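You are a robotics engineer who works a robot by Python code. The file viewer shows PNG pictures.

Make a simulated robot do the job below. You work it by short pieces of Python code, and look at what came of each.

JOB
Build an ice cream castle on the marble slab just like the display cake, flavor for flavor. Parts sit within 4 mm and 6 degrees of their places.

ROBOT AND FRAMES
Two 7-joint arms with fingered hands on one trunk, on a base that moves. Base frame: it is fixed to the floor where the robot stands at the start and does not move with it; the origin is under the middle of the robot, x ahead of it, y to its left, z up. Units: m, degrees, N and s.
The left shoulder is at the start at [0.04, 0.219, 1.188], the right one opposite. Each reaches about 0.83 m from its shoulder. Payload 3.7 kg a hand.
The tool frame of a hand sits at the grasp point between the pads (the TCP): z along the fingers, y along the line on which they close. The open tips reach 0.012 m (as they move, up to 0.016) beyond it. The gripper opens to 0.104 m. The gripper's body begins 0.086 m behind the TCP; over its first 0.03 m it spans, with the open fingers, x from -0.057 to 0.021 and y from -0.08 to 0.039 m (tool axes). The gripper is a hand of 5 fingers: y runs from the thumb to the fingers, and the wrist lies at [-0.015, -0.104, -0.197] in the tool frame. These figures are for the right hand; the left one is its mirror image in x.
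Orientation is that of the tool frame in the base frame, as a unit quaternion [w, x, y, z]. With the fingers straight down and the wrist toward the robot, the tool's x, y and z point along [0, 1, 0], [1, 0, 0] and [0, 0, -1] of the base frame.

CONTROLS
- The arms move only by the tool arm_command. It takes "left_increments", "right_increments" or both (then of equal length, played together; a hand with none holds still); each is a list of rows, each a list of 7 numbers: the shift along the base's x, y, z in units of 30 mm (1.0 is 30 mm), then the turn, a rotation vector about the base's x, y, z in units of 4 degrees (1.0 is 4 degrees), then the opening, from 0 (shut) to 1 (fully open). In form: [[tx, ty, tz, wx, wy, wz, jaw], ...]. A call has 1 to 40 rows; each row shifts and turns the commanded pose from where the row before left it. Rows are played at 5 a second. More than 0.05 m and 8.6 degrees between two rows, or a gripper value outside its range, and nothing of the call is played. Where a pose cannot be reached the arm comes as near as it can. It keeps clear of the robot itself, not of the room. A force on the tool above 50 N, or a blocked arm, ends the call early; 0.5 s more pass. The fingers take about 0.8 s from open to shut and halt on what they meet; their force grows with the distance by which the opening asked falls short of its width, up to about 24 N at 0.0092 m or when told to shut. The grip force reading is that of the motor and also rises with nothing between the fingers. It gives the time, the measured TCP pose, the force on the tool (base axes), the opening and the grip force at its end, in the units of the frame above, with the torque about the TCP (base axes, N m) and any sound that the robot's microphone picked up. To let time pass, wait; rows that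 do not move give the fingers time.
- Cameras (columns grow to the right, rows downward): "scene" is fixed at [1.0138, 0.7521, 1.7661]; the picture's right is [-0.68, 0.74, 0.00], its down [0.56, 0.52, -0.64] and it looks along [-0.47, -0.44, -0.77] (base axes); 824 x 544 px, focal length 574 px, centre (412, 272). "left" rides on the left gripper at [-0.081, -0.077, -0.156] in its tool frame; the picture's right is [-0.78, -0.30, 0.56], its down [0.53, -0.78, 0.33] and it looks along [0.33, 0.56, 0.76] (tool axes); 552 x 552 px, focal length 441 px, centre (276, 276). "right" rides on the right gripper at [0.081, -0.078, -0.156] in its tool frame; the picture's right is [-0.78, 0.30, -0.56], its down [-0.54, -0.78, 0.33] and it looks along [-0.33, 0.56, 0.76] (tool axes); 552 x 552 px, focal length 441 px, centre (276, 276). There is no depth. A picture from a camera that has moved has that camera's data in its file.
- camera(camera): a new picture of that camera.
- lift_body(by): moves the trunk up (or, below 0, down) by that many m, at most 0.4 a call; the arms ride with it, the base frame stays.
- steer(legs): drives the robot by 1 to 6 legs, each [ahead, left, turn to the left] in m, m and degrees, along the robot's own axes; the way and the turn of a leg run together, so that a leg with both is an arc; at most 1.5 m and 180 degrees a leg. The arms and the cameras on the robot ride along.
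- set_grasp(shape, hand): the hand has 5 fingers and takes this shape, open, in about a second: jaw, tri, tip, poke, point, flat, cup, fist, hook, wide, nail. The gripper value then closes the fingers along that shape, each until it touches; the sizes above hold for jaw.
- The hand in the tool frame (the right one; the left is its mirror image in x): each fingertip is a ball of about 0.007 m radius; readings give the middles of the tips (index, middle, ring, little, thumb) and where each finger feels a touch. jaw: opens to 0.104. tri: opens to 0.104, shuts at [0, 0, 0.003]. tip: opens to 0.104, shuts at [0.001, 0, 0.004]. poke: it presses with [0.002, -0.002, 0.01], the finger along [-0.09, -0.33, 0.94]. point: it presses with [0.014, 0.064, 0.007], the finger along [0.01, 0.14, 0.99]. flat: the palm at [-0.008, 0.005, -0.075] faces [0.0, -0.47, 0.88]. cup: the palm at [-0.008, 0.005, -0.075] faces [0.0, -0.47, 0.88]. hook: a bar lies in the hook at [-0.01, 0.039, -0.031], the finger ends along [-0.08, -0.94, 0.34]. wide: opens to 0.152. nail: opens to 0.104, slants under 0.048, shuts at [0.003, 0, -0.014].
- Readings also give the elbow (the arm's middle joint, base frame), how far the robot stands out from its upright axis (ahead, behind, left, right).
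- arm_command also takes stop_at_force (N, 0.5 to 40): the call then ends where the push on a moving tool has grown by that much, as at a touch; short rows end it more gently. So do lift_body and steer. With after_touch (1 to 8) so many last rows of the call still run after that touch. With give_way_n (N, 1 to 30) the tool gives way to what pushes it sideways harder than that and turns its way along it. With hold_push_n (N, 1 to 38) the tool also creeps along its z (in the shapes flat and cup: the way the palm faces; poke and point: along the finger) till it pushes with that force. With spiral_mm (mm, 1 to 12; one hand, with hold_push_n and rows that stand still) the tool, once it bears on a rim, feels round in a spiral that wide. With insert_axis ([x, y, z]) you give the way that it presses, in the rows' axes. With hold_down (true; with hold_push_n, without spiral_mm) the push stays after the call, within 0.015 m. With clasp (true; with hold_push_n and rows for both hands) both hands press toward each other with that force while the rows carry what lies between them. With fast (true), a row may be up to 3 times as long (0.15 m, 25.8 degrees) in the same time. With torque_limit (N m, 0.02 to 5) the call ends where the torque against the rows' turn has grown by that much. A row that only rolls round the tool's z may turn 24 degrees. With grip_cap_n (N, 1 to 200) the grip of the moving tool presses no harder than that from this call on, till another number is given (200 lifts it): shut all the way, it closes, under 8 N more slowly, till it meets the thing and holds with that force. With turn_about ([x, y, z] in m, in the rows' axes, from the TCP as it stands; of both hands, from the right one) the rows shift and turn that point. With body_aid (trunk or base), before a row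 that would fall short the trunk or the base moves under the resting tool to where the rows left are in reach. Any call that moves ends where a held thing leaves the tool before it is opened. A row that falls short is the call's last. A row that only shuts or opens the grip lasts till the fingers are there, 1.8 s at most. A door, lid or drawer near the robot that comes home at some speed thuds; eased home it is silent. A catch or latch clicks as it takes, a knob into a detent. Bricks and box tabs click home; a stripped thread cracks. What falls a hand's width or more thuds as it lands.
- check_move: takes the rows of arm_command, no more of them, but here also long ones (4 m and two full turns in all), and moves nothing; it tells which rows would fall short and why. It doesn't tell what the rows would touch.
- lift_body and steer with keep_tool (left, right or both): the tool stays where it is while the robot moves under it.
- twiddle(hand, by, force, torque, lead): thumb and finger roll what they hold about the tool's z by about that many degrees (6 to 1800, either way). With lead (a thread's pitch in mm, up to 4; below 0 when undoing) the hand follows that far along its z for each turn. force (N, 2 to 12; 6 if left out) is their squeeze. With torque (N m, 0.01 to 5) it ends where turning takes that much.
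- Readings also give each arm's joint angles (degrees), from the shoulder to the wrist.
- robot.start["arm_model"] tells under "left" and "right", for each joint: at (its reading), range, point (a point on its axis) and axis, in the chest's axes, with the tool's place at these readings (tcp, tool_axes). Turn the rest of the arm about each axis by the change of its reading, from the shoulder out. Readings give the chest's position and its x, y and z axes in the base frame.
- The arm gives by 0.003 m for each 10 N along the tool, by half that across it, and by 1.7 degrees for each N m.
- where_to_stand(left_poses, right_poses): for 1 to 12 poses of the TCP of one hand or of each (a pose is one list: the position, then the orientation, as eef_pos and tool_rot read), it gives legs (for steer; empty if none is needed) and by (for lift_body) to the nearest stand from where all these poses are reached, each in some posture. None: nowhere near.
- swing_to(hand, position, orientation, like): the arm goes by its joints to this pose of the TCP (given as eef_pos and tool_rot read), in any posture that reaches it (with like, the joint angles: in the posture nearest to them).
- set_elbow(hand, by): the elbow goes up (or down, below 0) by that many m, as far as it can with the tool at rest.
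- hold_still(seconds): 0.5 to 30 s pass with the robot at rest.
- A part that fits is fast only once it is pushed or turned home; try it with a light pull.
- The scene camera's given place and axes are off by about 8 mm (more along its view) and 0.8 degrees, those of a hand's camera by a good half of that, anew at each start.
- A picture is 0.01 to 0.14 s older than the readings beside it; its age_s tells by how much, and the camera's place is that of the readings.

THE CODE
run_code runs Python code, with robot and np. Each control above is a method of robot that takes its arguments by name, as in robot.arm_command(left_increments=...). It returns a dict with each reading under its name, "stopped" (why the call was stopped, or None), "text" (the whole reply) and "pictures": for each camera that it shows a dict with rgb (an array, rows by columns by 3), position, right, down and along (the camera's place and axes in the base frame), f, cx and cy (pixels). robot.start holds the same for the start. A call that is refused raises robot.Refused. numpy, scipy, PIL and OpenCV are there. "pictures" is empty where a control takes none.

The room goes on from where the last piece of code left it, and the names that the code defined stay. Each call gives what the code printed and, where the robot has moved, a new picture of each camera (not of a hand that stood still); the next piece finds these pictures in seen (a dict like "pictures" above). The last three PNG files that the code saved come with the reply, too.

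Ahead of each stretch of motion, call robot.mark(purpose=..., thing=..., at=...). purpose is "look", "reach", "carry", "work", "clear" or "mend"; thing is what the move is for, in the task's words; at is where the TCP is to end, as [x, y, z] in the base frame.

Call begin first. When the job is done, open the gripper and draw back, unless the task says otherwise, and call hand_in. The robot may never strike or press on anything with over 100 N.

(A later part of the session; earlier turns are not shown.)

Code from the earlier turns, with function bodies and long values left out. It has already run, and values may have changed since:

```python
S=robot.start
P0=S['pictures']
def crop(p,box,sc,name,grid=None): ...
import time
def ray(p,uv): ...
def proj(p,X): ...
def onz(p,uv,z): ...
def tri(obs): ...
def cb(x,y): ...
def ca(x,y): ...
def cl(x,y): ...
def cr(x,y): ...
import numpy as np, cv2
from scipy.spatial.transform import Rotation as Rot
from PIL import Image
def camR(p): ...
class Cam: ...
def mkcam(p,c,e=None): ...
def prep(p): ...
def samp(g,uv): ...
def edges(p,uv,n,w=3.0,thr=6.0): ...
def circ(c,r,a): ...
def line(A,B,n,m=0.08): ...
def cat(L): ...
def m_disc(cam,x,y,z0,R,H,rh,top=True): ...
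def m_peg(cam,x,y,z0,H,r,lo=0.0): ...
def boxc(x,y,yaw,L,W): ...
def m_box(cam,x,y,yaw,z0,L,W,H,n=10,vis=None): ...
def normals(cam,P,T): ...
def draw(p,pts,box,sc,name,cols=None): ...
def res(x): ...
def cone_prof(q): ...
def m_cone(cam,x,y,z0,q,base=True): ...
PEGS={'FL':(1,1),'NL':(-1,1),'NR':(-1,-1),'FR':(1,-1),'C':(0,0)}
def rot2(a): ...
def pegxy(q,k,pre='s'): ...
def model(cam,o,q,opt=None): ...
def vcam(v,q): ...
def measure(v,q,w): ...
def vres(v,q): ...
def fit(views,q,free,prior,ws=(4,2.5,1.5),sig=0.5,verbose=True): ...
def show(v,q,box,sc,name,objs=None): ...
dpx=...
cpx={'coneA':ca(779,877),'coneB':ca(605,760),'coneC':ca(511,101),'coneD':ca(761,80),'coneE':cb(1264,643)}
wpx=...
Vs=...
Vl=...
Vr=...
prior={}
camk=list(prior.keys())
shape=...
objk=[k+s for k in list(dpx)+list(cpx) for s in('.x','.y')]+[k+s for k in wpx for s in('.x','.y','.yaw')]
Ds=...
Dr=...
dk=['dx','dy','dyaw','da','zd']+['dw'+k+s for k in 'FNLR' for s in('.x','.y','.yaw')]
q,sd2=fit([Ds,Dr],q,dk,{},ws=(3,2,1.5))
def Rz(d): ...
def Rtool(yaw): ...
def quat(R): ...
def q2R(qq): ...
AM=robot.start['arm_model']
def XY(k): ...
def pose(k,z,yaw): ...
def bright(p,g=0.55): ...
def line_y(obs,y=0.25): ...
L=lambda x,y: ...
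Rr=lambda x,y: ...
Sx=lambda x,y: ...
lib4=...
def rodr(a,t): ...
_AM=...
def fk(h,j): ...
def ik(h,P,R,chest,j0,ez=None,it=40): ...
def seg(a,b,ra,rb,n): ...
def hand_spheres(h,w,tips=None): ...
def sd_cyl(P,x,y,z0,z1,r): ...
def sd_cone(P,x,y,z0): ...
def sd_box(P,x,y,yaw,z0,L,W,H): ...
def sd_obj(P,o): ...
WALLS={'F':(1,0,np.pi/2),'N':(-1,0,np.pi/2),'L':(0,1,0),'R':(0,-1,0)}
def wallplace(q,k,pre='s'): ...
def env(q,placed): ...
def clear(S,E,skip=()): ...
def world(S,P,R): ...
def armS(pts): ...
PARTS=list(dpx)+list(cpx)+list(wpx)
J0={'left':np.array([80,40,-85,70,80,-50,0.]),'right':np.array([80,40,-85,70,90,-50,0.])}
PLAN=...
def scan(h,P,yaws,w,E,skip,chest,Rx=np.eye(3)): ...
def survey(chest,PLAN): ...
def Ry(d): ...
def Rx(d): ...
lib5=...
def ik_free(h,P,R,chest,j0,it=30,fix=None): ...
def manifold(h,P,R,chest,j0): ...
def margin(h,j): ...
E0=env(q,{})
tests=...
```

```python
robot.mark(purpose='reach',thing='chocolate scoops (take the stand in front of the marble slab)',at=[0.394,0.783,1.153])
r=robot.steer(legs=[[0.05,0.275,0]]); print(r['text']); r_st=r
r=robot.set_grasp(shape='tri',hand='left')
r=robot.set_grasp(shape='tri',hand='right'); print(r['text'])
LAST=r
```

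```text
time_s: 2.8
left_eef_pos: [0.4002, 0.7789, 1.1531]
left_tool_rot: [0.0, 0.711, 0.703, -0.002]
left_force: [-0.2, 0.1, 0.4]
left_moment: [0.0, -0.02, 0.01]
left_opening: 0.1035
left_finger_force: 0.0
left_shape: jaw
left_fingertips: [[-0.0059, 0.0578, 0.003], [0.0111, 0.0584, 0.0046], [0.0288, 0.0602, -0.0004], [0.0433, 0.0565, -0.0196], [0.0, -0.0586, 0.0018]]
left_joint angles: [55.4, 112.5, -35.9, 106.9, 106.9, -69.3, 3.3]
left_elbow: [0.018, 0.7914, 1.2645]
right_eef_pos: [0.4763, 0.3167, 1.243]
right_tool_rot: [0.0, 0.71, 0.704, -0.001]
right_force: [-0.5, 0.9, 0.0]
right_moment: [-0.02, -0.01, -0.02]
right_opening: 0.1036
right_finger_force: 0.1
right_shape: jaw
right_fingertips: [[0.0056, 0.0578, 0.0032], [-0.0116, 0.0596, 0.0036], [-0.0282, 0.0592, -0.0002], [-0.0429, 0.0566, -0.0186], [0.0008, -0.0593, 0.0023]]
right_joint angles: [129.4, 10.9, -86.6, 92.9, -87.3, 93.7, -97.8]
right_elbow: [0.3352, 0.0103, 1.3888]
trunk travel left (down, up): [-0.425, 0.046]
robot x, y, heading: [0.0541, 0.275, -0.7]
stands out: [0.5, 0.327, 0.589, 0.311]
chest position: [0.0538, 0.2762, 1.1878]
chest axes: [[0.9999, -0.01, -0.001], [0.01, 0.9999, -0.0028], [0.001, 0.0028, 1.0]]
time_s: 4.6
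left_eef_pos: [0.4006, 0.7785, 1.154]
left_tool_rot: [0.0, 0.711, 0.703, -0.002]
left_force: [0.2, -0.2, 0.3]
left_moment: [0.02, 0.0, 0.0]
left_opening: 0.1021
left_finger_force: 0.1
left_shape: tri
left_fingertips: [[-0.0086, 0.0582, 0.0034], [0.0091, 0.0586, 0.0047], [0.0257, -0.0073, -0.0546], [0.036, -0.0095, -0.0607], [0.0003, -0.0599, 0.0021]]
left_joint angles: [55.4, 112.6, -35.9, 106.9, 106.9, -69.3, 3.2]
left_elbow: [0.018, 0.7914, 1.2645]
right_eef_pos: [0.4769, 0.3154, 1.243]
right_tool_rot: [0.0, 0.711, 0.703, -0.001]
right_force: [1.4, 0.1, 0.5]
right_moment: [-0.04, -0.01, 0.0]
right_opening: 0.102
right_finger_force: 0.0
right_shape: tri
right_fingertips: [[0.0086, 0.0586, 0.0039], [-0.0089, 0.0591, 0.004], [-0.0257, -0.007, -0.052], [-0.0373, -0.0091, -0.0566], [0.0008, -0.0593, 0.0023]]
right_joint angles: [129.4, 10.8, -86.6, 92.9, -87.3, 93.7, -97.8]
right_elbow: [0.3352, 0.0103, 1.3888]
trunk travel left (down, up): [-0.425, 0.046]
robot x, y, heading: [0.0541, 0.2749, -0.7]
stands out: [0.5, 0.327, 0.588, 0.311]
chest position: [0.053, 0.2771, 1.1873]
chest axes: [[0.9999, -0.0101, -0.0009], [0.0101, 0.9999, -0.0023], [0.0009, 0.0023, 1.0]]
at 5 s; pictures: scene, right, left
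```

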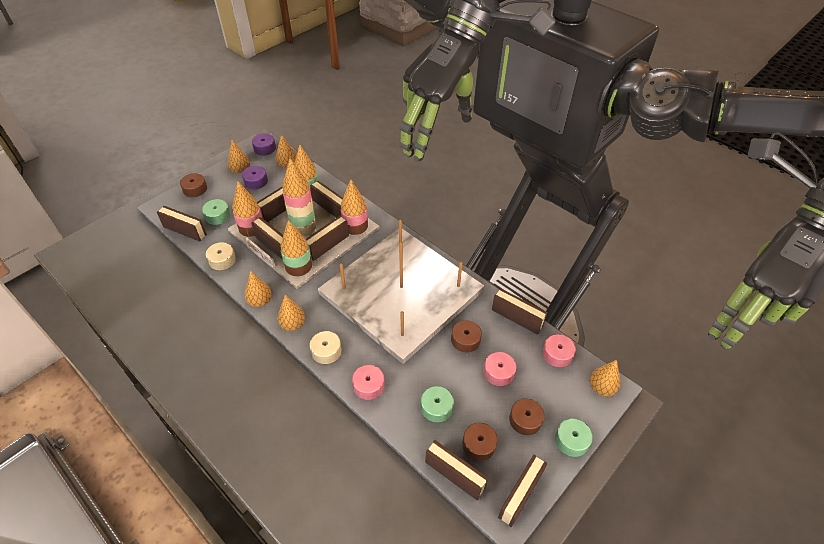

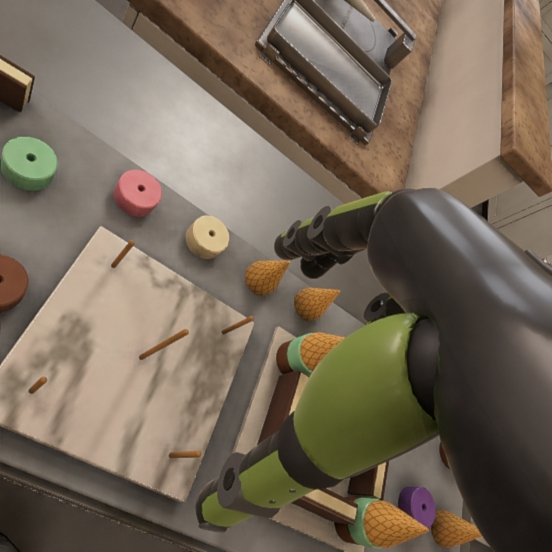

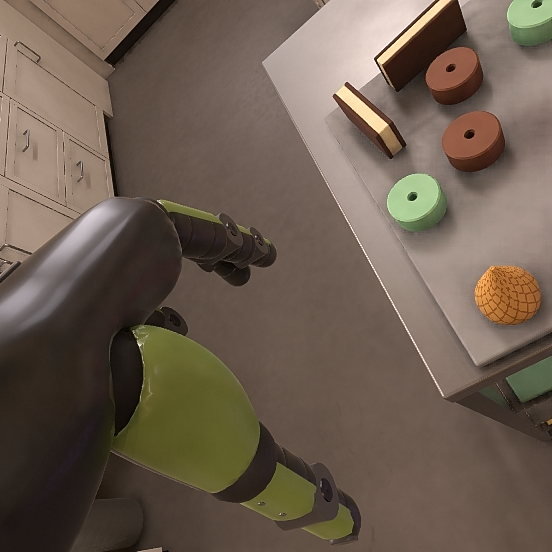

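```python
lib6=r'''
class Rec(dict):
    def __init__(s,d): super().__init__(d); s.used=set()
    def __getitem__(s,k): s.used.add(k); return dict.__getitem__(s,k)
def fit(views,q,free,prior,ws=(3,2,1.5),sig=0.5,verbose=True,its=3,extra=None):
    q=dict(q); ix={k:i for i,k in enumerate(free)}; n=len(free); h=2e-5
    for w in ws:
        for v in views:
            if not (v.get('frozen') and 'm' in v): measure(v,q,w)
        c=max(0.8,w*0.5)
        for it in range(its):
            A=np.zeros((n,n)); b=np.zeros(n); allr=[]
            for v in views:
                cam=vcam(v,q); ck=[k for k in [v['cam']+str(i) for i in range(6)]+[v['id']+'_e'+str(i) for i in range(6)] if k in ix]; cams=[]
                for k in ck:
                    q[k]+=h; cams.append(vcam(v,q)); q[k]-=h
                for o,(e,nn,ok) in v['m'].items():
                    if not ok.any(): continue
                    rq=Rec(q); P=model(cam,o,rq)[0]
                    if len(P)!=len(e): continue
                    e,nn=e[ok],nn[ok]; P=P[ok]; r=((cam.proj(P)-e)*nn).sum(1); cols=[((cc.proj(P)-e)*nn).sum(1) for cc in cams]; ks=list(ck)
                    for k in rq.used:
                        if k in ix:
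                            q[k]+=h; P2=model(cam,o,q)[0]; q[k]-=h
                            if len(P2)==len(ok): cols.append(((cam.proj(P2[ok])-e)*nn).sum(1)); ks.append(k)
                    allr.append(r)
                    if not ks: continue
                    J=(np.array(cols).T-r[:,None])/h/sig; rs=r/sig; W=v.get('w',1.0)/(1+(rs/c)**2); ii=[ix[k] for k in ks]
                    A[np.ix_(ii,ii)]+=J.T@(J*W[:,None]); b[ii]+=J.T@(W*rs)
            for k in free:
                m,s=prior.get(k,(q[k],0.05)); A[ix[k],ix[k]]+=1/s**2; b[ix[k]]+=(q[k]-m)/s**2
            d=-np.linalg.solve(A,b)
            for k in free: q[k]+=d[ix[k]]
    r=np.concatenate(allr); sd=dict(zip(free,np.sqrt(np.diag(np.linalg.inv(A)))))
    if verbose: print('fit n',len(r),'med px',round(float(np.median(np.abs(r))),3))
    return q,sd
def auto_objs(v,q,cands,frac=0.55,w=3):
    v['objs']=cands; measure(v,q,w); keep=[]
    cam=vcam(v,q)
    for o,(e,n,ok) in v['m'].items():
        P=model(cam,o,q)[0]
        if ((P-cam.t)@cam.R[:,2]).min()<0.05: continue
        if ok.mean()>=frac: keep.append(o)
    v['objs']=keep; v.pop('m')
def handmask(v,P,R,w,h,grow=0.004):
    cam=vcam(v,q); S=world(hand_spheres2(h,w),P,R); m=np.zeros(v['p']['rgb'].shape[:2],np.uint8)
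    for s in S[:-7]:
        d=(s[:3]-cam.t)@cam.R[:,2]
        if d>0.02:
            u=cam.proj(s[:3]); rr=(s[3]+grow)*cam.f/d
            if np.abs(u).max()<3000: cv2.circle(m,(int(u[0]),int(u[1])),int(rr),1,-1)
    return m>0
def hand_spheres2(h,w,shape='tri'):
    if shape=='jaw': return hand_spheres(h,w)
    S=hand_spheres('right',w,tips=[(0.009,w/2+0.007,0.004),(-0.009,w/2+0.007,0.004)])
    C=np.vstack([seg((-0.027,0.02,-0.088),(-0.027,0.028,-0.045),0.011,0.011,4),seg((-0.027,0.028,-0.045),(-0.026,0.005,-0.035),0.011,0.01,3),seg((-0.026,0.005,-0.035),(-0.026,-0.007,-0.052),0.01,0.008,3),seg((-0.047,0.02,-0.092),(-0.043,0.022,-0.055),0.011,0.011,4),seg((-0.043,0.022,-0.055),(-0.039,0.0,-0.045),0.011,0.01,3)])
    S=np.vstack([C,S])
    if h=='left': S[:,0]*=-1
    return S
'''
open('vlib6.py','w').write(lib6); exec(lib6)
def camtool(p,P,R): return R.T@(np.array(p['position'])-P),R.T@camR(p)
for h in('left','right'):
    for rr,pp in((S,P0),(LAST,seen)):
        a,b=camtool(pp[h],np.array(rr[h+'_eef_pos']),q2R(rr[h+'_tool_rot'])); print(h,a,b.T.ravel())
VIEWS=[Vs,Vl,Vr]
def addpriors(v,sp=0.0006,sr=0.001):
    for i in range(6):
        q.setdefault(v['id']+'_e'+str(i),0.0); prior[v['id']+'_e'+str(i)]=(0,sp if i<3 else sr)
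addpriors(Vl);addpriors(Vr)
Vl1=dict(id='l1',cam='left',p=seen['left'],objs=['disc:chocB','disc:chocC','disc:mintB','disc:mintA','wall:wallB','wall:wallC','wtop:wallB','wtop:wallC','cone:coneE'])
Vr1=dict(id='r1',cam='right',p=seen['right'],objs=['disc:mintA','disc:pinkA','disc:vanA','cone:coneA','cone:coneB','disc:purA','slab:s']+['peg:'+k for k in PEGS])
for v in(Vl1,Vr1): addpriors(v); VIEWS.append(v)
a=show(Vl1,q,(300,0,552,340),3,None); b=show(Vr1,q,(0,130,400,520),3,'b.png'); Image.fromarray(a).save('a.png')
def allfree(): return camk+shape+objk+[v['id']+'_e'+str(i) for v in VIEWS if v['cam']!='scene' for i in range(6)]
t=time.time(); q,sd=fit(VIEWS,q,allfree(),prior,ws=(4,2.5,1.5)); print(time.time()-t)
def rep():
    for n in('scene','left','right'): print(n,np.array([q[n+str(i)] for i in range(6)])*1000,np.round(np.array([sd.get(n+str(i),0) for i in range(6)])*1000,1))
    print({k:round(float(q[k]),4) for k in shape},'sd',[round(sd[k]*1000,1) for k in('sx','sy','zs')])
rep()
for v in VIEWS[1:]: print(v['id'],np.array([q[v['id']+'_e'+str(i)] for i in range(6)])*1000)
```

```text
left [-0.0806 -0.0785 -0.1559] [-0.7753 -0.2973  0.5572  0.5362 -0.776   0.3321  0.3337  0.5563  0.7611]
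left [-0.0814 -0.0793 -0.1558] [-0.7758 -0.2929  0.559   0.5332 -0.7779  0.3325  0.3374  0.556   0.7596]
right [ 0.0807 -0.0769 -0.1583] [-0.7755  0.298  -0.5565 -0.5365 -0.7758  0.3321 -0.3328  0.5561  0.7615]
right [ 0.0811 -0.0768 -0.1555] [-0.7752  0.2978 -0.5571 -0.5364 -0.7761  0.3315 -0.3336  0.5559  0.7614]
fit n 2960 med px 0.161
2.6742210388183594
scene [-2.7924  5.853  -6.5375 -5.4858  3.0092 -5.5807] [2.7 2.6 2.9 0.9 1.6 1.6]
left [ 1.2579 -2.0991 -0.0543  4.2574 -2.5624  4.8469] [2.3 2.3 2.3 1.6 1.3 1.8]
right [-0.7522  2.3272 -1.4029 -5.7627  7.8478  4.136 ] [2.3 2.2 2.3 1.7 1.3 1.7]
{'zt': 0.9148, 'H': 0.0247, 'R': 0.0257, 'rh': 0.0044, 'zs': 0.9316, 'pH': 0.0669, 'pHC': 0.1186, 'pr': 0.0027, 'sx': 0.5471, 'sy': 0.2989, 'syaw': -0.0157, 'sa': 0.0747, 'sL': 0.2189, 'wL': 0.0933, 'wW': 0.0226, 'wH': 0.0422, 'wc': 0.0126, 'cH': 0.0707, 'cr0': 0.0238, 'cr1': 0.0235, 'cr2': 0.0203, 'cr3': 0.0146, 'cr4': 0.0079, 'cr5': 0.0012} sd [np.float64(2.2), np.float64(2.3), np.float64(2.6)]
l0 [-0.138   0.1402  0.2494 -0.2069 -0.5312  1.4278]
r0 [ 0.6711 -0.0933 -0.4773 -0.0792 -0.0973 -0.4328]
l1 [ 0.1723 -0.204  -0.2482  0.3031  0.4424 -1.5734]
r1 [-0.7519  0.0974  0.4747 -0.0727  0.0675  0.1839]
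at 5 s; pictures: b.png, a.png
```

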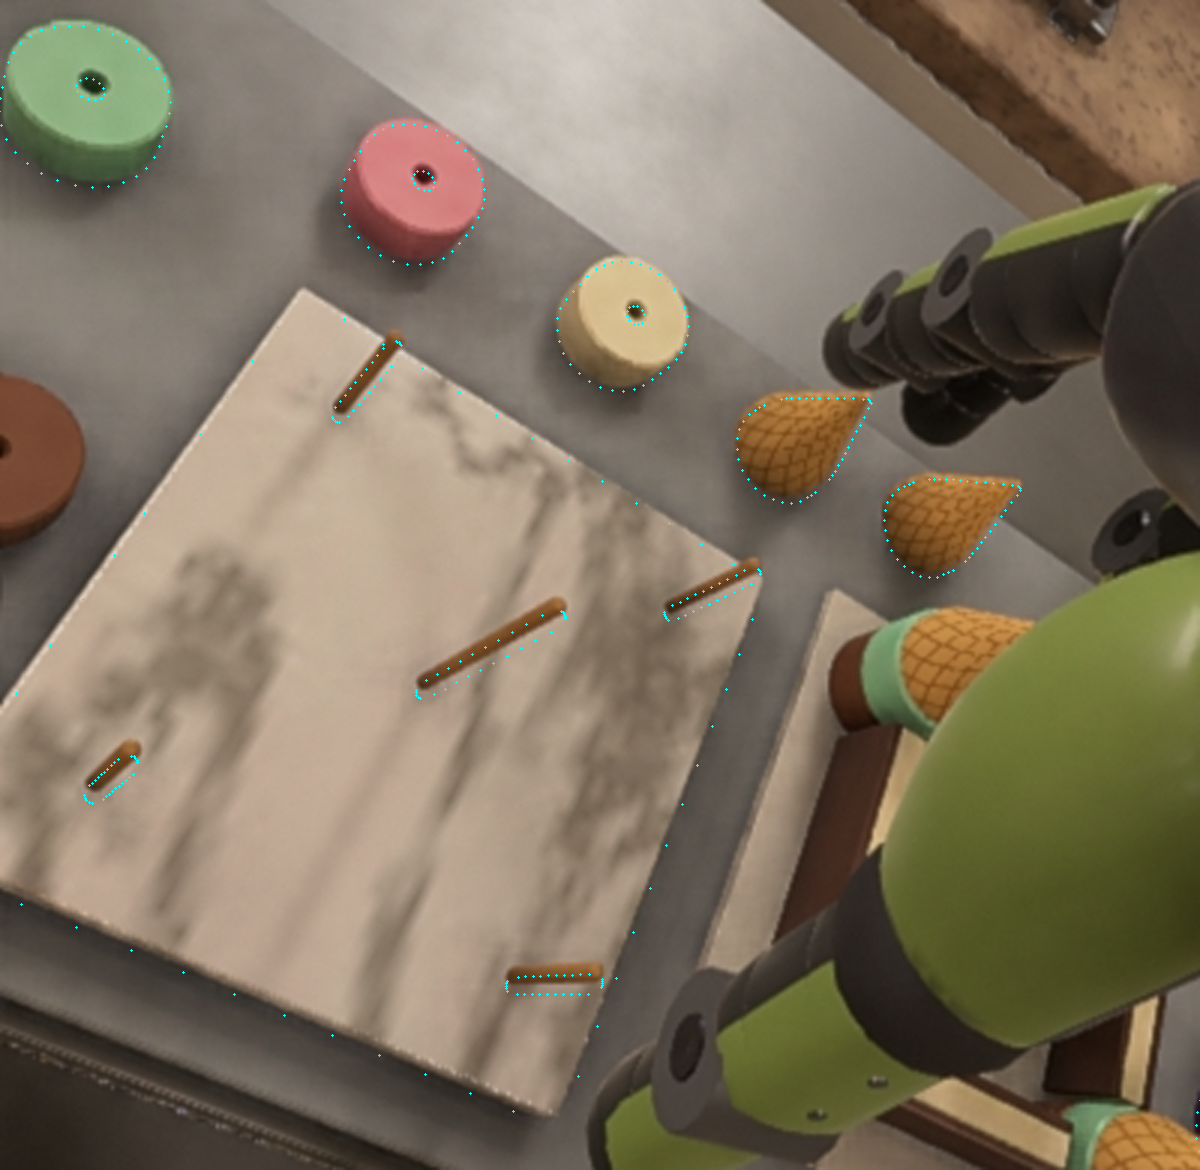

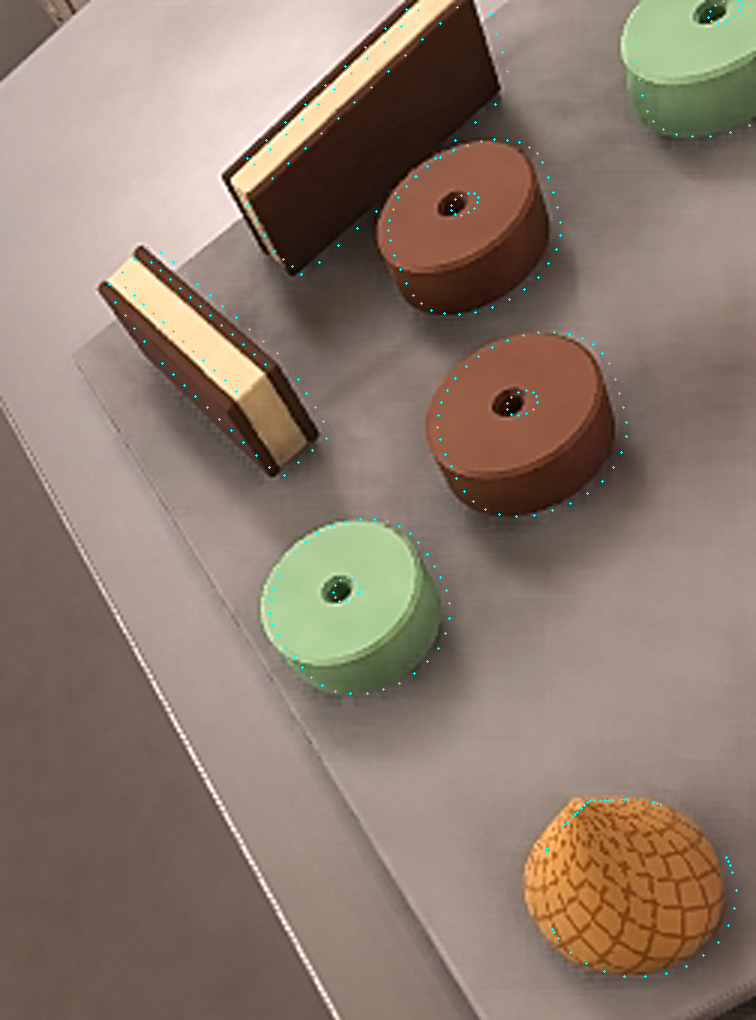

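```python
def refit_display():
    global q
    q,_=fit([Ds,Dr],q,dk,{},ws=(4,3,2,1.5)); print({k:round(float(q[k]),4) for k in dk[:5]})
refit_display()
for k in PARTS: print(k,XY(k),np.round(np.degrees(q.get(k+'.yaw',0)),1),end='; ')
print()
CH=np.array([0.0535,0.2766,1.1875])
def scan(h,P,yaws,w,E,skip,roll=0):
    out=[]
    for y in yaws:
        R=Rtool(y)@Ry(roll); j,e,pts=ik_free(h,P,R,CH,J0[h],40)
        c=clear(world(hand_spheres2(h,w),P,R),E,skip)
        out.append(f"{y:.0f}:"+('X' if e>2 else f"{c[0]*1000:.0f}"+('' if c[0]>0.012 else c[1])+('!' if j[3]<28 or j[3]>138 else '')))
    return ' '.join(out)
PLAN=[('left','chocA','NL',0,0),('right','chocD','FR',0,0),('left','chocC','NR',0,0),('left','chocB','FL',0,0),('right','mintC','NR',1,0),('left','vanA','C',0,-27),('left','mintA','C',1,-22),('left','pinkA','FR',1,0),('left','mintB','FL',1,0),('left','pinkB','NL',1,0),
('right','wallD','R',0,0),('left','wallB','F',0,0),('left','wallC','L',0,25),('left','wallA','N',0,0),('right','vanB','C',2,0),('left','pinkC','C',3,0),
('left','coneA','FL',2,0),('right','coneB','FR',2,0),('left','coneE','NL',2,0),('right','coneC','NR',2,0),('right','coneD','C',4,0)]
print('left camera side check: wrist for roll -27',(Rtool(0)@Ry(-27))@[0.015,-0.104,-0.197])
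def survey(PLAN,placed={}):
    placed=dict(placed)
    for h,k,t,lv,roll in PLAN:
        E=env(q,placed)
        if k[:4]=='wall':
            a=np.degrees(q[k+'.yaw'])-90; gz=0.031; w=0.045; y1=[a]; y2={'R':[90],'L':[-90],'F':[0],'N':[0]}[t]; T=np.r_[wallplace(q,t)[0],q['zs']+gz]
        else:
            gz=0.0175 if k[:4]!='cone' else 0.013; w=0.068; y1=y2=range(-75,76,15); T=np.r_[pegxy(q,t),q['zs']+lv*q['H']+gz]
        print(h,k,'pick',scan(h,np.r_[XY(k),q['zt']+gz],y1,w,E,(k,),roll))
        placed[k]=(t,lv); E=env(q,placed)
        print('    put',t,lv,scan(h,T,y2,w-0.006,E,(k,'slab')+tuple(a for a in placed if placed[a][0]==t),roll))
survey(PLAN)
```

```text
fit n 1206 med px 0.364
{'dx': 0.5641, 'dy': 0.0398, 'dyaw': -0.0121, 'da': 0.0751, 'zd': 0.924}
pinkA [0.726  0.3929] 0.0; mintA [0.6793 0.5013] 0.0; chocA [0.5471 0.4541] 0.0; pinkB [0.5593 0.5362] 0.0; pinkC [0.4621 0.5887] 0.0; chocB [0.6822 0.5903] 0.0; chocC [0.5996 0.6192] 0.0; mintB [0.5789 0.6924] 0.0; vanA [0.729  0.2918] 0.0; vanB [ 0.7282 -0.0133] 0.0; mintC [ 0.6619 -0.1223] 0.0; chocD [ 0.6467 -0.2275] 0.0; purA [ 0.5403 -0.1502] 0.0; purB [ 0.4547 -0.2288] 0.0; coneA [0.7267 0.1961] 0.0; coneB [0.7349 0.1104] 0.0; coneC [ 0.5326 -0.2226] 0.0; coneD [ 0.4486 -0.1563] 0.0; coneE [0.4556 0.6767] 0.0; wallA [0.4469 0.492 ] 97.7; wallB [0.7437 0.5931] 95.6; wallC [0.7012 0.6827] 7.0; wallD [ 0.7327 -0.1359] 107.1; 
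left camera side check: wrist for roll -27 [-0.104   0.1028  0.1687]
left chocA pick -75:-4slab -60:-2slab -45:3slab -30:10slab -15:19 0:27 15:26 30:16 45:8slab 60:2slab 75:-2slab
    put NL 0 -75:13 -60:13 -45:13 -30:13 -15:13 0:13 15:13 30:13 45:13 60:13 75:13
right chocD pick -75:33 -60:41 -45:51 -30:49 -15:44 0:42 15:41 30:42 45:X 60:X 75:X
    put FR 0 -75:13 -60:13 -45:13 -30:13 -15:13 0:13 15:13 30:13 45:13 60:13 75:13
left chocC pick -75:-0mintB -60:3mintB -45:11mintB -30:10chocB -15:10chocB 0:10chocB 15:16 30:16 45:17 60:13 75:4mintB
    put NR 0 -75:13 -60:13 -45:13 -30:13 -15:13 0:13 15:13 30:13 45:13 60:13 75:13
left chocB pick -75:X -60:13 -45:4wallB -30:-2wallB -15:-6wallB 0:-6wallB 15:-6wallB 30:-5wallB 45:-1wallB 60:6wallB 75:13
    put FL 0 -75:13 -60:13 -45:13 -30:13 -15:13 0:13 15:13 30:13 45:13 60:13 75:13
right mintC pick -75:5dFR -60:6dFR -45:13 -30:5wallD -15:-1wallD 0:-4wallD 15:-4wallD 30:-4wallD 45:-2wallD 60:5dboard 75:X
    put NR 1 -75:16 -60:16 -45:16 -30:16 -15:16 0:16 15:16 30:16 45:16 60:16 75:16
left vanA pick -75:X -60:X -45:X -30:28! -15:19 0:15 15:13 30:14 45:19 60:19 75:19
    put C 0 -75:22 -60:20 -45:14 -30:9pegFL -15:17 0:22 15:22 30:20 45:14 60:9pegNL 75:17
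left mintA pick -75:X -60:X -45:6wallB -30:3wallB -15:11wallB 0:14 15:10wallB 30:17 45:18 60:24 75:31
    put C 1 -75:18 -60:18 -45:18 -30:18 -15:18 0:18 15:18 30:18 45:18 60:18 75:18
left pinkA pick -75:X -60:43 -45:33 -30:24 -15:19 0:18 15:20 30:24 45:31 60:40 75:X
    put FR 1 -75:16 -60:16 -45:16 -30:16 -15:16 0:16 15:16 30:16 45:16 60:16 75:16!
left mintB pick -75:30 -60:30 -45:28 -30:21 -15:18 0:19 15:19 30:26 45:37 60:50 75:62
    put FL 1 -75:16 -60:16 -45:16 -30:16 -15:16 0:16 15:16 30:16 45:16 60:16 75:16
left pinkB pick -75:50 -60:41 -45:35 -30:33 -15:35 0:42 15:50 30:54 45:51 60:49 75:50
    put NL 1 -75:16 -60:16 -45:16 -30:16 -15:16 0:16 15:16 30:16 45:16 60:16 75:16
right wallD pick 17:55
    put R 0 90:5mintA
left wallB pick 6:45
    put F 0 0:5mintA
left wallC pick -83:110!
    put L 0 -90:6mintA
left wallA pick 8:52!
    put N 0 0:5mintA
right vanB pick -75:18 -60:21 -45:15 -30:7sign -15:2sign 0:4sign 15:9dFR 30:10dFR 45:17 60:X 75:X
    put C 2 -75:13 -60:13 -45:13 -30:13 -15:13 0:13 15:13 30:13 45:13 60:13 75:13
left pinkC pick -75:18 -60:24 -45:32 -30:43 -15:36 0:33 15:30 30:26 45:29 60:21 75:16
    put C 3 -75:15 -60:15 -45:15 -30:15 -15:15 0:15 15:15 30:15 45:15 60:15 75:15
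left coneA pick -75:X -60:X -45:21! -30:25 -15:22 0:21! 15:X 30:X 45:X 60:X 75:X
    put FL 2 -75:9wallB -60:9wallB -45:11wallB -30:11wallC -15:10wallC 0:10wallC 15:10wallC 30:12wallC 45:15 60:11wallB 75:10wallB
right coneB pick -75:X -60:23 -45:18 -30:8dcFL -15:10dcFL 0:11dFL 15:13 30:12 45:16 60:24! 75:X
    put FR 2 -75:10wallB -60:12wallB -45:15 -30:11wallD -15:10wallD 0:10wallD 15:10wallD 30:12wallD 45:11wallB 60:9wallB 75:9wallB
left coneE pick -75:209 -60:212 -45:218 -30:227 -15:238 0:215 15:192 30:175 45:167 60:170 75:184
    put NL 2 -75:9wallA -60:9wallA -45:11wallC -30:9wallC -15:9wallC 0:9wallC 15:9wallC 30:9wallC 45:11wallC 60:11wallA 75:10wallA
right coneC pick -75:0purA -60:9purA -45:20 -30:16 -15:6purB 0:1purB 15:1purB 30:7purB 45:5purA 60:-3purA 75:-5purA
    put NR 2 -75:10wallA -60:12wallA -45:11wallD -30:9wallD -15:9wallD 0:9wallD 15:9wallD 30:9wallD 45:11wallA 60:9wallA 75:9wallA
right coneD pick -75:-5purB -60:-3purB -45:6purB -30:17 -15:13 0:13 15:12 30:15 45:22 60:11purB 75:2purB
    put C 4 -75:27 -60:27 -45:27 -30:27 -15:27 0:27 15:27 30:27 45:27 60:27 75:27
at 5 s; pictures: none, as the robot has not moved
```

```python
E0=env(q,{})
jr=np.array(LAST['right_joint angles'])
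Pt=np.r_[XY('chocD'),1.10]; Rt=Rtool(0)
M=[(j,p) for j,p in manifold('right',Pt,Rt,CH,J0['right']) if margin('right',j)>2]
for j,p in M[::3]:
    mn=9;dev=0;zl=9; p0=fk('right',jr)[0]+CH
    for s in np.linspace(0,1,21):
        jj=jr+(j-jr)*s; P,R,pts,_=fk('right',jj); P=P+CH; pts=pts+CH
        c=clear(np.vstack([world(hand_spheres2('right',0.1),P,R),armS(pts)]),E0); mn=min(mn,c[0])
        d=Pt-p0; u=np.clip((P-p0)@d/(d@d),0,1); dev=max(dev,np.linalg.norm(P-p0-u*d)); zl=min(zl,P[2])
    print(np.round(j),np.round(p[3],2),'marg',round(margin('right',j)),'clr',round(mn,3),'dev',round(dev,3),'zmin',round(zl,3))
```

```text
[  76.   19.   35.   59.   -9. -101.  -40.] [ 0.38 -0.06  1.13] marg 14 clr 0.088 dev 0.57 zmin 1.1
[  72.   25.   23.   59.    5. -101.  -32.] [ 0.37 -0.09  1.12] marg 14 clr 0.099 dev 0.537 zmin 1.1
[  70.   31.   11.   59.   19. -100.  -25.] [ 0.35 -0.11  1.11] marg 15 clr 0.117 dev 0.505 zmin 1.1
[ 69.  38.  -1.  59.  32. -97. -18.] [ 0.33 -0.14  1.12] marg 18 clr 0.119 dev 0.475 zmin 1.1
[ 71.  45. -14.  59.  45. -92. -12.] [ 0.31 -0.17  1.13] marg 23 clr 0.119 dev 0.448 zmin 1.1
[ 74.  51. -29.  59.  57. -87.  -8.] [ 0.3  -0.19  1.15] marg 28 clr 0.119 dev 0.424 zmin 1.1
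[ 80.  56. -44.  59.  67. -81.  -5.] [ 0.28 -0.2   1.17] marg 34 clr 0.119 dev 0.404 zmin 1.1
[ 88.  59. -60.  59.  76. -76.  -3.] [ 0.27 -0.21  1.19] marg 39 clr 0.119 dev 0.387 zmin 1.1
[ 96.  61. -77.  59.  84. -71.  -2.] [ 0.26 -0.21  1.21] marg 44 clr 0.119 dev 0.376 zmin 1.1
[105.  61. -93.  59.  92. -66.  -2.] [ 0.26 -0.21  1.23] marg 49 clr 0.119 dev 0.365 zmin 1.1
[ 114.   60. -109.   59.  101.  -61.   -3.] [ 0.25 -0.21  1.25] marg 38 clr 0.119 dev 0.353 zmin 1.1
[ 123.   58. -125.   59.  110.  -56.   -4.] [ 0.25 -0.21  1.28] marg 22 clr 0.119 dev 0.34 zmin 1.1
[ 129.   54. -140.   59.  121.  -51.   -7.] [ 0.25 -0.2   1.3 ] marg 7 clr 0.119 dev 0.326 zmin 1.1
at 5 s; pictures: none, as the robot has not moved
```

```python
Pt=np.r_[XY('chocD')+[-0.005,0.01],1.17]; Rt=Rtool(0)
M=[(j,p) for j,p in manifold('right',Pt,Rt,CH,J0['right']) if margin('right',j)>2]
jl=min(M,key=lambda m:abs(m[1][3,2]-1.29))[0]; print(jl)
robot.mark(purpose='reach',thing='chocolate scoop at the right',at=[*map(float,XY('chocD')),0.932])
try:
    r=robot.swing_to(hand='right',position=[float(a) for a in Pt],orientation=quat(Rt),like=[float(a) for a in jl]); print(r['text']); LAST=r
except robot.Refused as e: print('refused',e)
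```

```text
[ 123.9471   55.9538 -113.5063   55.2314  104.0058  -67.8637   -3.1807]
time_s: 10.7
left_eef_pos: [0.4002, 0.7771, 1.1534]
left_tool_rot: [-0.001, 0.711, 0.703, -0.001]
left_force: [0.3, 0.5, 0.0]
left_moment: [0.02, -0.02, 0.0]
left_opening: 0.1021
left_finger_force: 0.0
left_shape: tri
left_fingertips: [[-0.0086, 0.0582, 0.0034], [0.0091, 0.0586, 0.0047], [0.0257, -0.0073, -0.0546], [0.036, -0.0095, -0.0607], [0.0003, -0.0599, 0.0021]]
left_joint angles: [55.4, 112.5, -36.1, 106.6, 107.0, -69.3, 2.9]
left_elbow: [0.0153, 0.7915, 1.2661]
right_eef_pos: [0.6429, -0.2169, 1.1697]
right_tool_rot: [0.002, 0.706, 0.708, -0.002]
right_force: [0.0, 0.5, -0.1]
right_moment: [-0.01, -0.04, 0.0]
right_opening: 0.102
right_finger_force: 0.0
right_shape: tri
right_fingertips: [[0.0086, 0.0586, 0.0039], [-0.0089, 0.0591, 0.004], [-0.0252, -0.0073, -0.0546], [-0.036, -0.0089, -0.0608], [0.0, -0.0603, 0.0021]]
right_joint angles: [120.6, 55.8, -107.2, 54.9, 100.6, -69.5, -3.1]
right_elbow: [0.2586, -0.1976, 1.2826]
trunk travel left (down, up): [-0.425, 0.046]
robot x, y, heading: [0.0541, 0.275, -0.7]
stands out: [0.671, 0.327, 0.586, 0.547]
chest position: [0.0527, 0.2742, 1.1873]
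chest axes: [[0.9999, -0.0101, -0.0011], [0.0101, 0.9999, -0.0002], [0.0011, 0.0002, 1.0]]
at 11 s; pictures: scene, right
```

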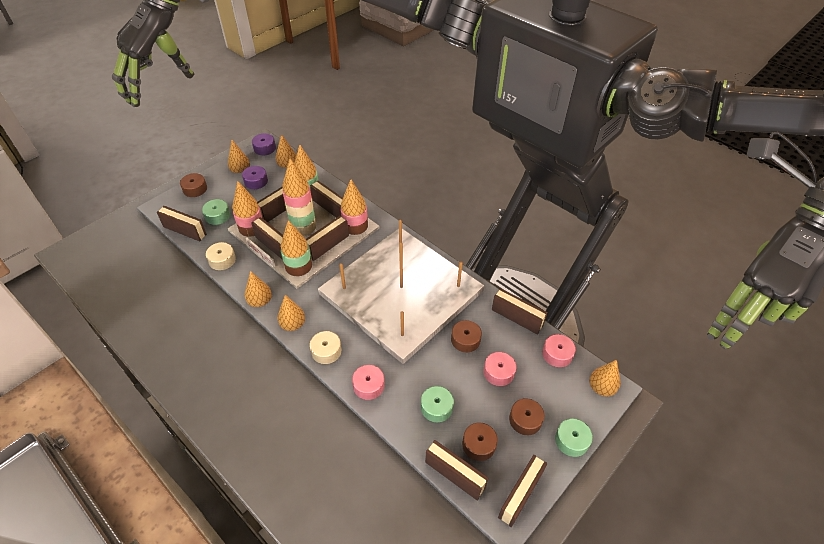

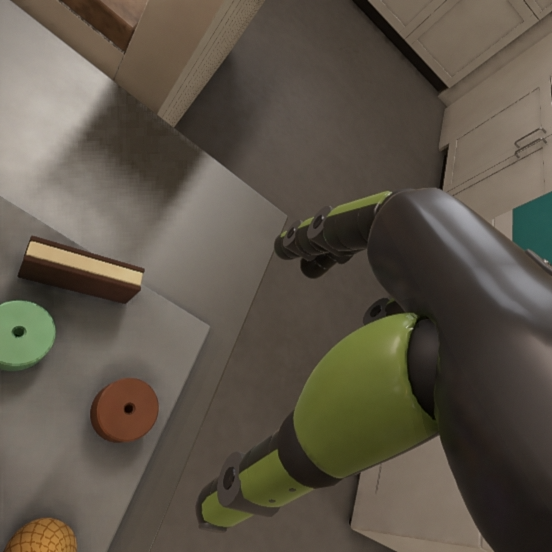

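```python
lib7=r'''
from scipy.spatial.transform import Slerp
from scipy.ndimage import gaussian_filter1d
def rpose(r,h): return np.array(r[h+'_eef_pos'],float),q2R(r[h+'_tool_rot'])
def mkpath(h,wps,v=0.04,wr=7.0,rnd=0.018,acc=0.016,vend=0.006):
    # wps: list of (P,R,jaw); returns list of (P,R,jaw) per row, rounded corners, eased ends
    W=[CMD[h]]+[(np.array(p,float),R,j) for p,R,j in wps]; D=[]
    Rb=W[0][1]
    for a,b in zip(W[:-1],W[1:]):
        rv=Rot.from_matrix(b[1]@a[1].T).as_rotvec(); L=max(np.linalg.norm(b[0]-a[0]),np.degrees(np.linalg.norm(rv))/wr*v,1e-4); n=max(1,int(round(L/0.001)))
        for s in np.arange(n)/n:
            Rm=Rot.from_rotvec(rv*s).as_matrix()@a[1]; D.append(np.r_[a[0]+(b[0]-a[0])*s,Rm.ravel(),a[2]+(b[2]-a[2])*s])
    D.append(np.r_[W[-1][0],W[-1][1].ravel(),W[-1][2]]); D=np.array(D); N=len(D)
    if rnd>0 and len(W)>2:
        k=min(N-1,int(4*rnd/0.001)); Dp=np.vstack([2*D[0]-D[k:0:-1],D,2*D[-1]-D[-2:-k-2:-1]]); D=gaussian_filter1d(Dp,rnd/0.001/1.5,axis=0,mode='nearest')[k:k+N]
        D[0]=np.r_[W[0][0],W[0][1].ravel(),W[0][2]]; D[-1]=np.r_[W[-1][0],W[-1][1].ravel(),W[-1][2]]
    L=(N-1)*0.001; n=1
    while True:
        i=np.arange(n); st=np.minimum(np.minimum(acc*(i+0.8),vend+acc*0.8*(n-1-i)),v)
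        if st.sum()>=L: break
        n+=1
    s=np.cumsum(st)/st.sum()*(N-1); out=[]
    for x in s:
        a=min(int(x),N-2); d=D[a]+(D[a+1]-D[a])*(x-a); u,_,vt=np.linalg.svd(d[3:12].reshape(3,3)); out.append((d[:3],u@vt,float(np.clip(d[12],0,1))))
    return out
def torows(h,path):
    rows=[]; a=CMD[h]
    for b in path:
        rv=np.degrees(Rot.from_matrix(b[1]@a[1].T).as_rotvec()); rows.append([*map(float,(b[0]-a[0])/0.03),*map(float,rv/4),float(b[2])]); a=b
    return rows
def heldS(kind,off,Rrel=np.eye(3)):
    # spheres of a held part in the tool frame; off = bottom centre in tool frame, Rrel = part axes in tool frame
    if kind=='wall': S=[[a,0,z,0.0113] for a in np.linspace(-0.037,0.037,7) for z in(0.011,0.031)]
    else: S=[[0.0135*np.cos(a),0.0135*np.sin(a),0.012,0.0125] for a in np.arange(8)*np.pi/4]
    S=np.array(S); return np.c_[S[:,:3]@Rrel.T+off,S[:,3]]
def checkpath(h,path,skip=(),held=None,w=None,tail=0,j0=None):
    E=env(q,PLACED); j=np.array(LAST[h+'_joint angles'] if j0 is None else j0); ch=np.array(LAST['chest position']); best={'hand':(9,),'arm':(9,),'held':(9,),'other':(9,)}; mm=99; prev=CMD[h]
    o='left' if h=='right' else 'right'; So=np.vstack([world(hand_spheres2(o,0.07),*CMD[o][:2]),armS(fk(o,LAST[o+'_joint angles'])[2]+ch)])
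    for i,(P,R,g) in enumerate(path):
        j,e,pts=ik_free(h,P,R,ch,j,15); mm=min(mm,margin(h,j) if e<1 else -e)
        for f in(0.5,1.0):
            Pm=prev[0]+(P-prev[0])*f
            Sh=world(hand_spheres2(h,w if w else g*0.103),Pm,R)
            c=clear(Sh,E,skip)
            if c[0]<best['hand'][0]: best['hand']=(c[0],c[1],i)
            if held is not None and i<len(path)-tail:
                c=clear(world(held,Pm,R),E,tuple(skip)+('slab',))
                if c[0]<best['held'][0]: best['held']=(c[0],c[1],i)
        c=clear(armS(pts),E)
        if c[0]<best['arm'][0]: best['arm']=(c[0],c[1],i)
        Sa=np.vstack([Sh,armS(pts)]); d=(np.linalg.norm(Sa[:,None,:3]-So[None,:,:3],axis=2)-Sa[:,None,3]-So[None,:,3]).min()
        if d<best['other'][0]: best['other']=(d,o,i)
        prev=(P,R,g)
    print('check',h,len(path),'rows; mm:',{k:(round(1000*float(b[0])),)+tuple(b[1:]) for k,b in best.items() if len(b)>1},'jmargin',round(float(mm)),'elbow',np.round(pts[3],2))
    return best,mm
def brief(r,hs=('left','right')):
    for h in hs:
        P,R=rpose(r,h); print(h,'t',r['time_s'],'pos',P,'err mm',np.round((P-CMD[h][0])*1000,1),'rot err',np.round(np.degrees(Rot.from_matrix(R@CMD[h][1].T).as_rotvec()),1),'F',r[h+'_force'],'open',r[h+'_opening'],'grip',r[h+'_finger_force'],'elb',np.round(r[h+'_elbow'],2),'j',np.round(r[h+'_joint angles']).astype(int).tolist())
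    if r.get('stopped'): print('STOPPED',r['stopped'])
    for ln in r['text'].split('\n'):
        if not any(ln.startswith(a) for a in KNOWN): print('  |',ln)
KNOWN=['time_s','trunk travel','robot x','stands out','chest']+[h+'_'+k for h in('left','right') for k in('eef','tool','force','moment','opening','finger_force','shape','fingertips','joint','elbow')]
def play(paths,quiet=False,**kw):
    global LAST
    n=max(len(p) for p in paths.values()); args={}
    for h,p in paths.items():
        p=list(p)+[p[-1]]*(n-len(p)); args[h+'_increments']=torows(h,p)
    r=robot.arm_command(**args,**kw); LAST=r
    for h,p in paths.items(): CMD[h]=p[-1]
    LOG.append((dict(CMD),{k:v for k,v in r.items() if k!='pictures'},kw))
    if not quiet or r.get('stopped'): brief(r,paths.keys())
    return r
def shot(name):
    return robot.camera(camera=name)['pictures'][name]
'''
open('vlib7.py','w').write(lib7); exec(lib7)
LOG=[]; PLACED={}
# commanded poses: right = swing target; left = mean of its readings
CMD={'right':(Pt.copy(),Rt.copy(),1.0),'left':(np.array([0.4003,0.7782,1.1535]),Rtool(-0.62),1.0)}
Vr2=dict(id='r2',cam='right',p=seen['right'],objs=['disc:chocD','disc:mintC','wall:wallD','wtop:wallD']); addpriors(Vr2); VIEWS.append(Vr2)
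q,sd=fit(VIEWS,q,allfree(),prior,ws=(4,2.5,1.5)); rep()
G=np.r_[XY('chocA'),q['zt']+0.0175]
p=mkpath('left',[(G+[0,0.02,0.13],Rtool(0),0.7),(G+[0,0,0.07],Rtool(0),0.68)])
checkpath('left',p)
print(robot.check_move(left_increments=torows('left',p))['text'])
robot.mark(purpose='reach',thing='chocolate scoop',at=[*map(float,G)])
r=play({'left':p}); print(r['pictures'].keys())
```

```text
fit n 3046 med px 0.17
scene [-4.3339  6.196  -6.6964 -4.9079  5.0665 -3.6757] [2.6 2.5 2.6 0.9 1.2 1.2]
left [ 1.1475 -1.8248  0.1809  5.856  -3.3821  6.1095] [2.3 2.3 2.3 1.3 1.2 1.4]
right [-1.3842  2.2319 -1.9624 -6.4252  8.5213  5.7319] [2.3 2.3 2.3 1.4 1.2 1.3]
{'zt': 0.9152, 'H': 0.0247, 'R': 0.0257, 'rh': 0.0044, 'zs': 0.932, 'pH': 0.0672, 'pHC': 0.1186, 'pr': 0.0027, 'sx': 0.5467, 'sy': 0.2993, 'syaw': -0.018, 'sa': 0.0747, 'sL': 0.2189, 'wL': 0.0934, 'wW': 0.0225, 'wH': 0.0423, 'wc': 0.0126, 'cH': 0.0712, 'cr0': 0.0237, 'cr1': 0.0237, 'cr2': 0.0202, 'cr3': 0.0148, 'cr4': 0.0079, 'cr5': 0.0014} sd [np.float64(2.3), np.float64(2.3), np.float64(2.5)]
check left 13 rows; mm: {'hand': (51, 'wallA', 12), 'arm': (112, 'coneE', 12), 'other': (318, 'right', 2)} jmargin 10 elbow [0.31 0.68 1.06]
every row is in reach
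left fingertips at the last pose, as now bent (base frame): [[0.605, 0.445, 1.001], [0.606, 0.463, 1.0], [0.54, 0.479, 1.059], [0.538, 0.49, 1.065], [0.487, 0.454, 1.002]]
left t 14.3 pos [0.5475 0.4537 1.0025] err mm [ 0.4 -0.8 -0.2] rot err [-0.1 -0.1  0. ] F [-0.3, -0.3, -0.4] open 0.0693 grip 0.1 elb [0.31 0.69 1.06] j [57, 42, -45, 119, 44, -99, 53]
  | left joints allow a turn about the tool's z of: [210.0, -120.0]
dict_keys([])
at 14 s; pictures: scene, left
```

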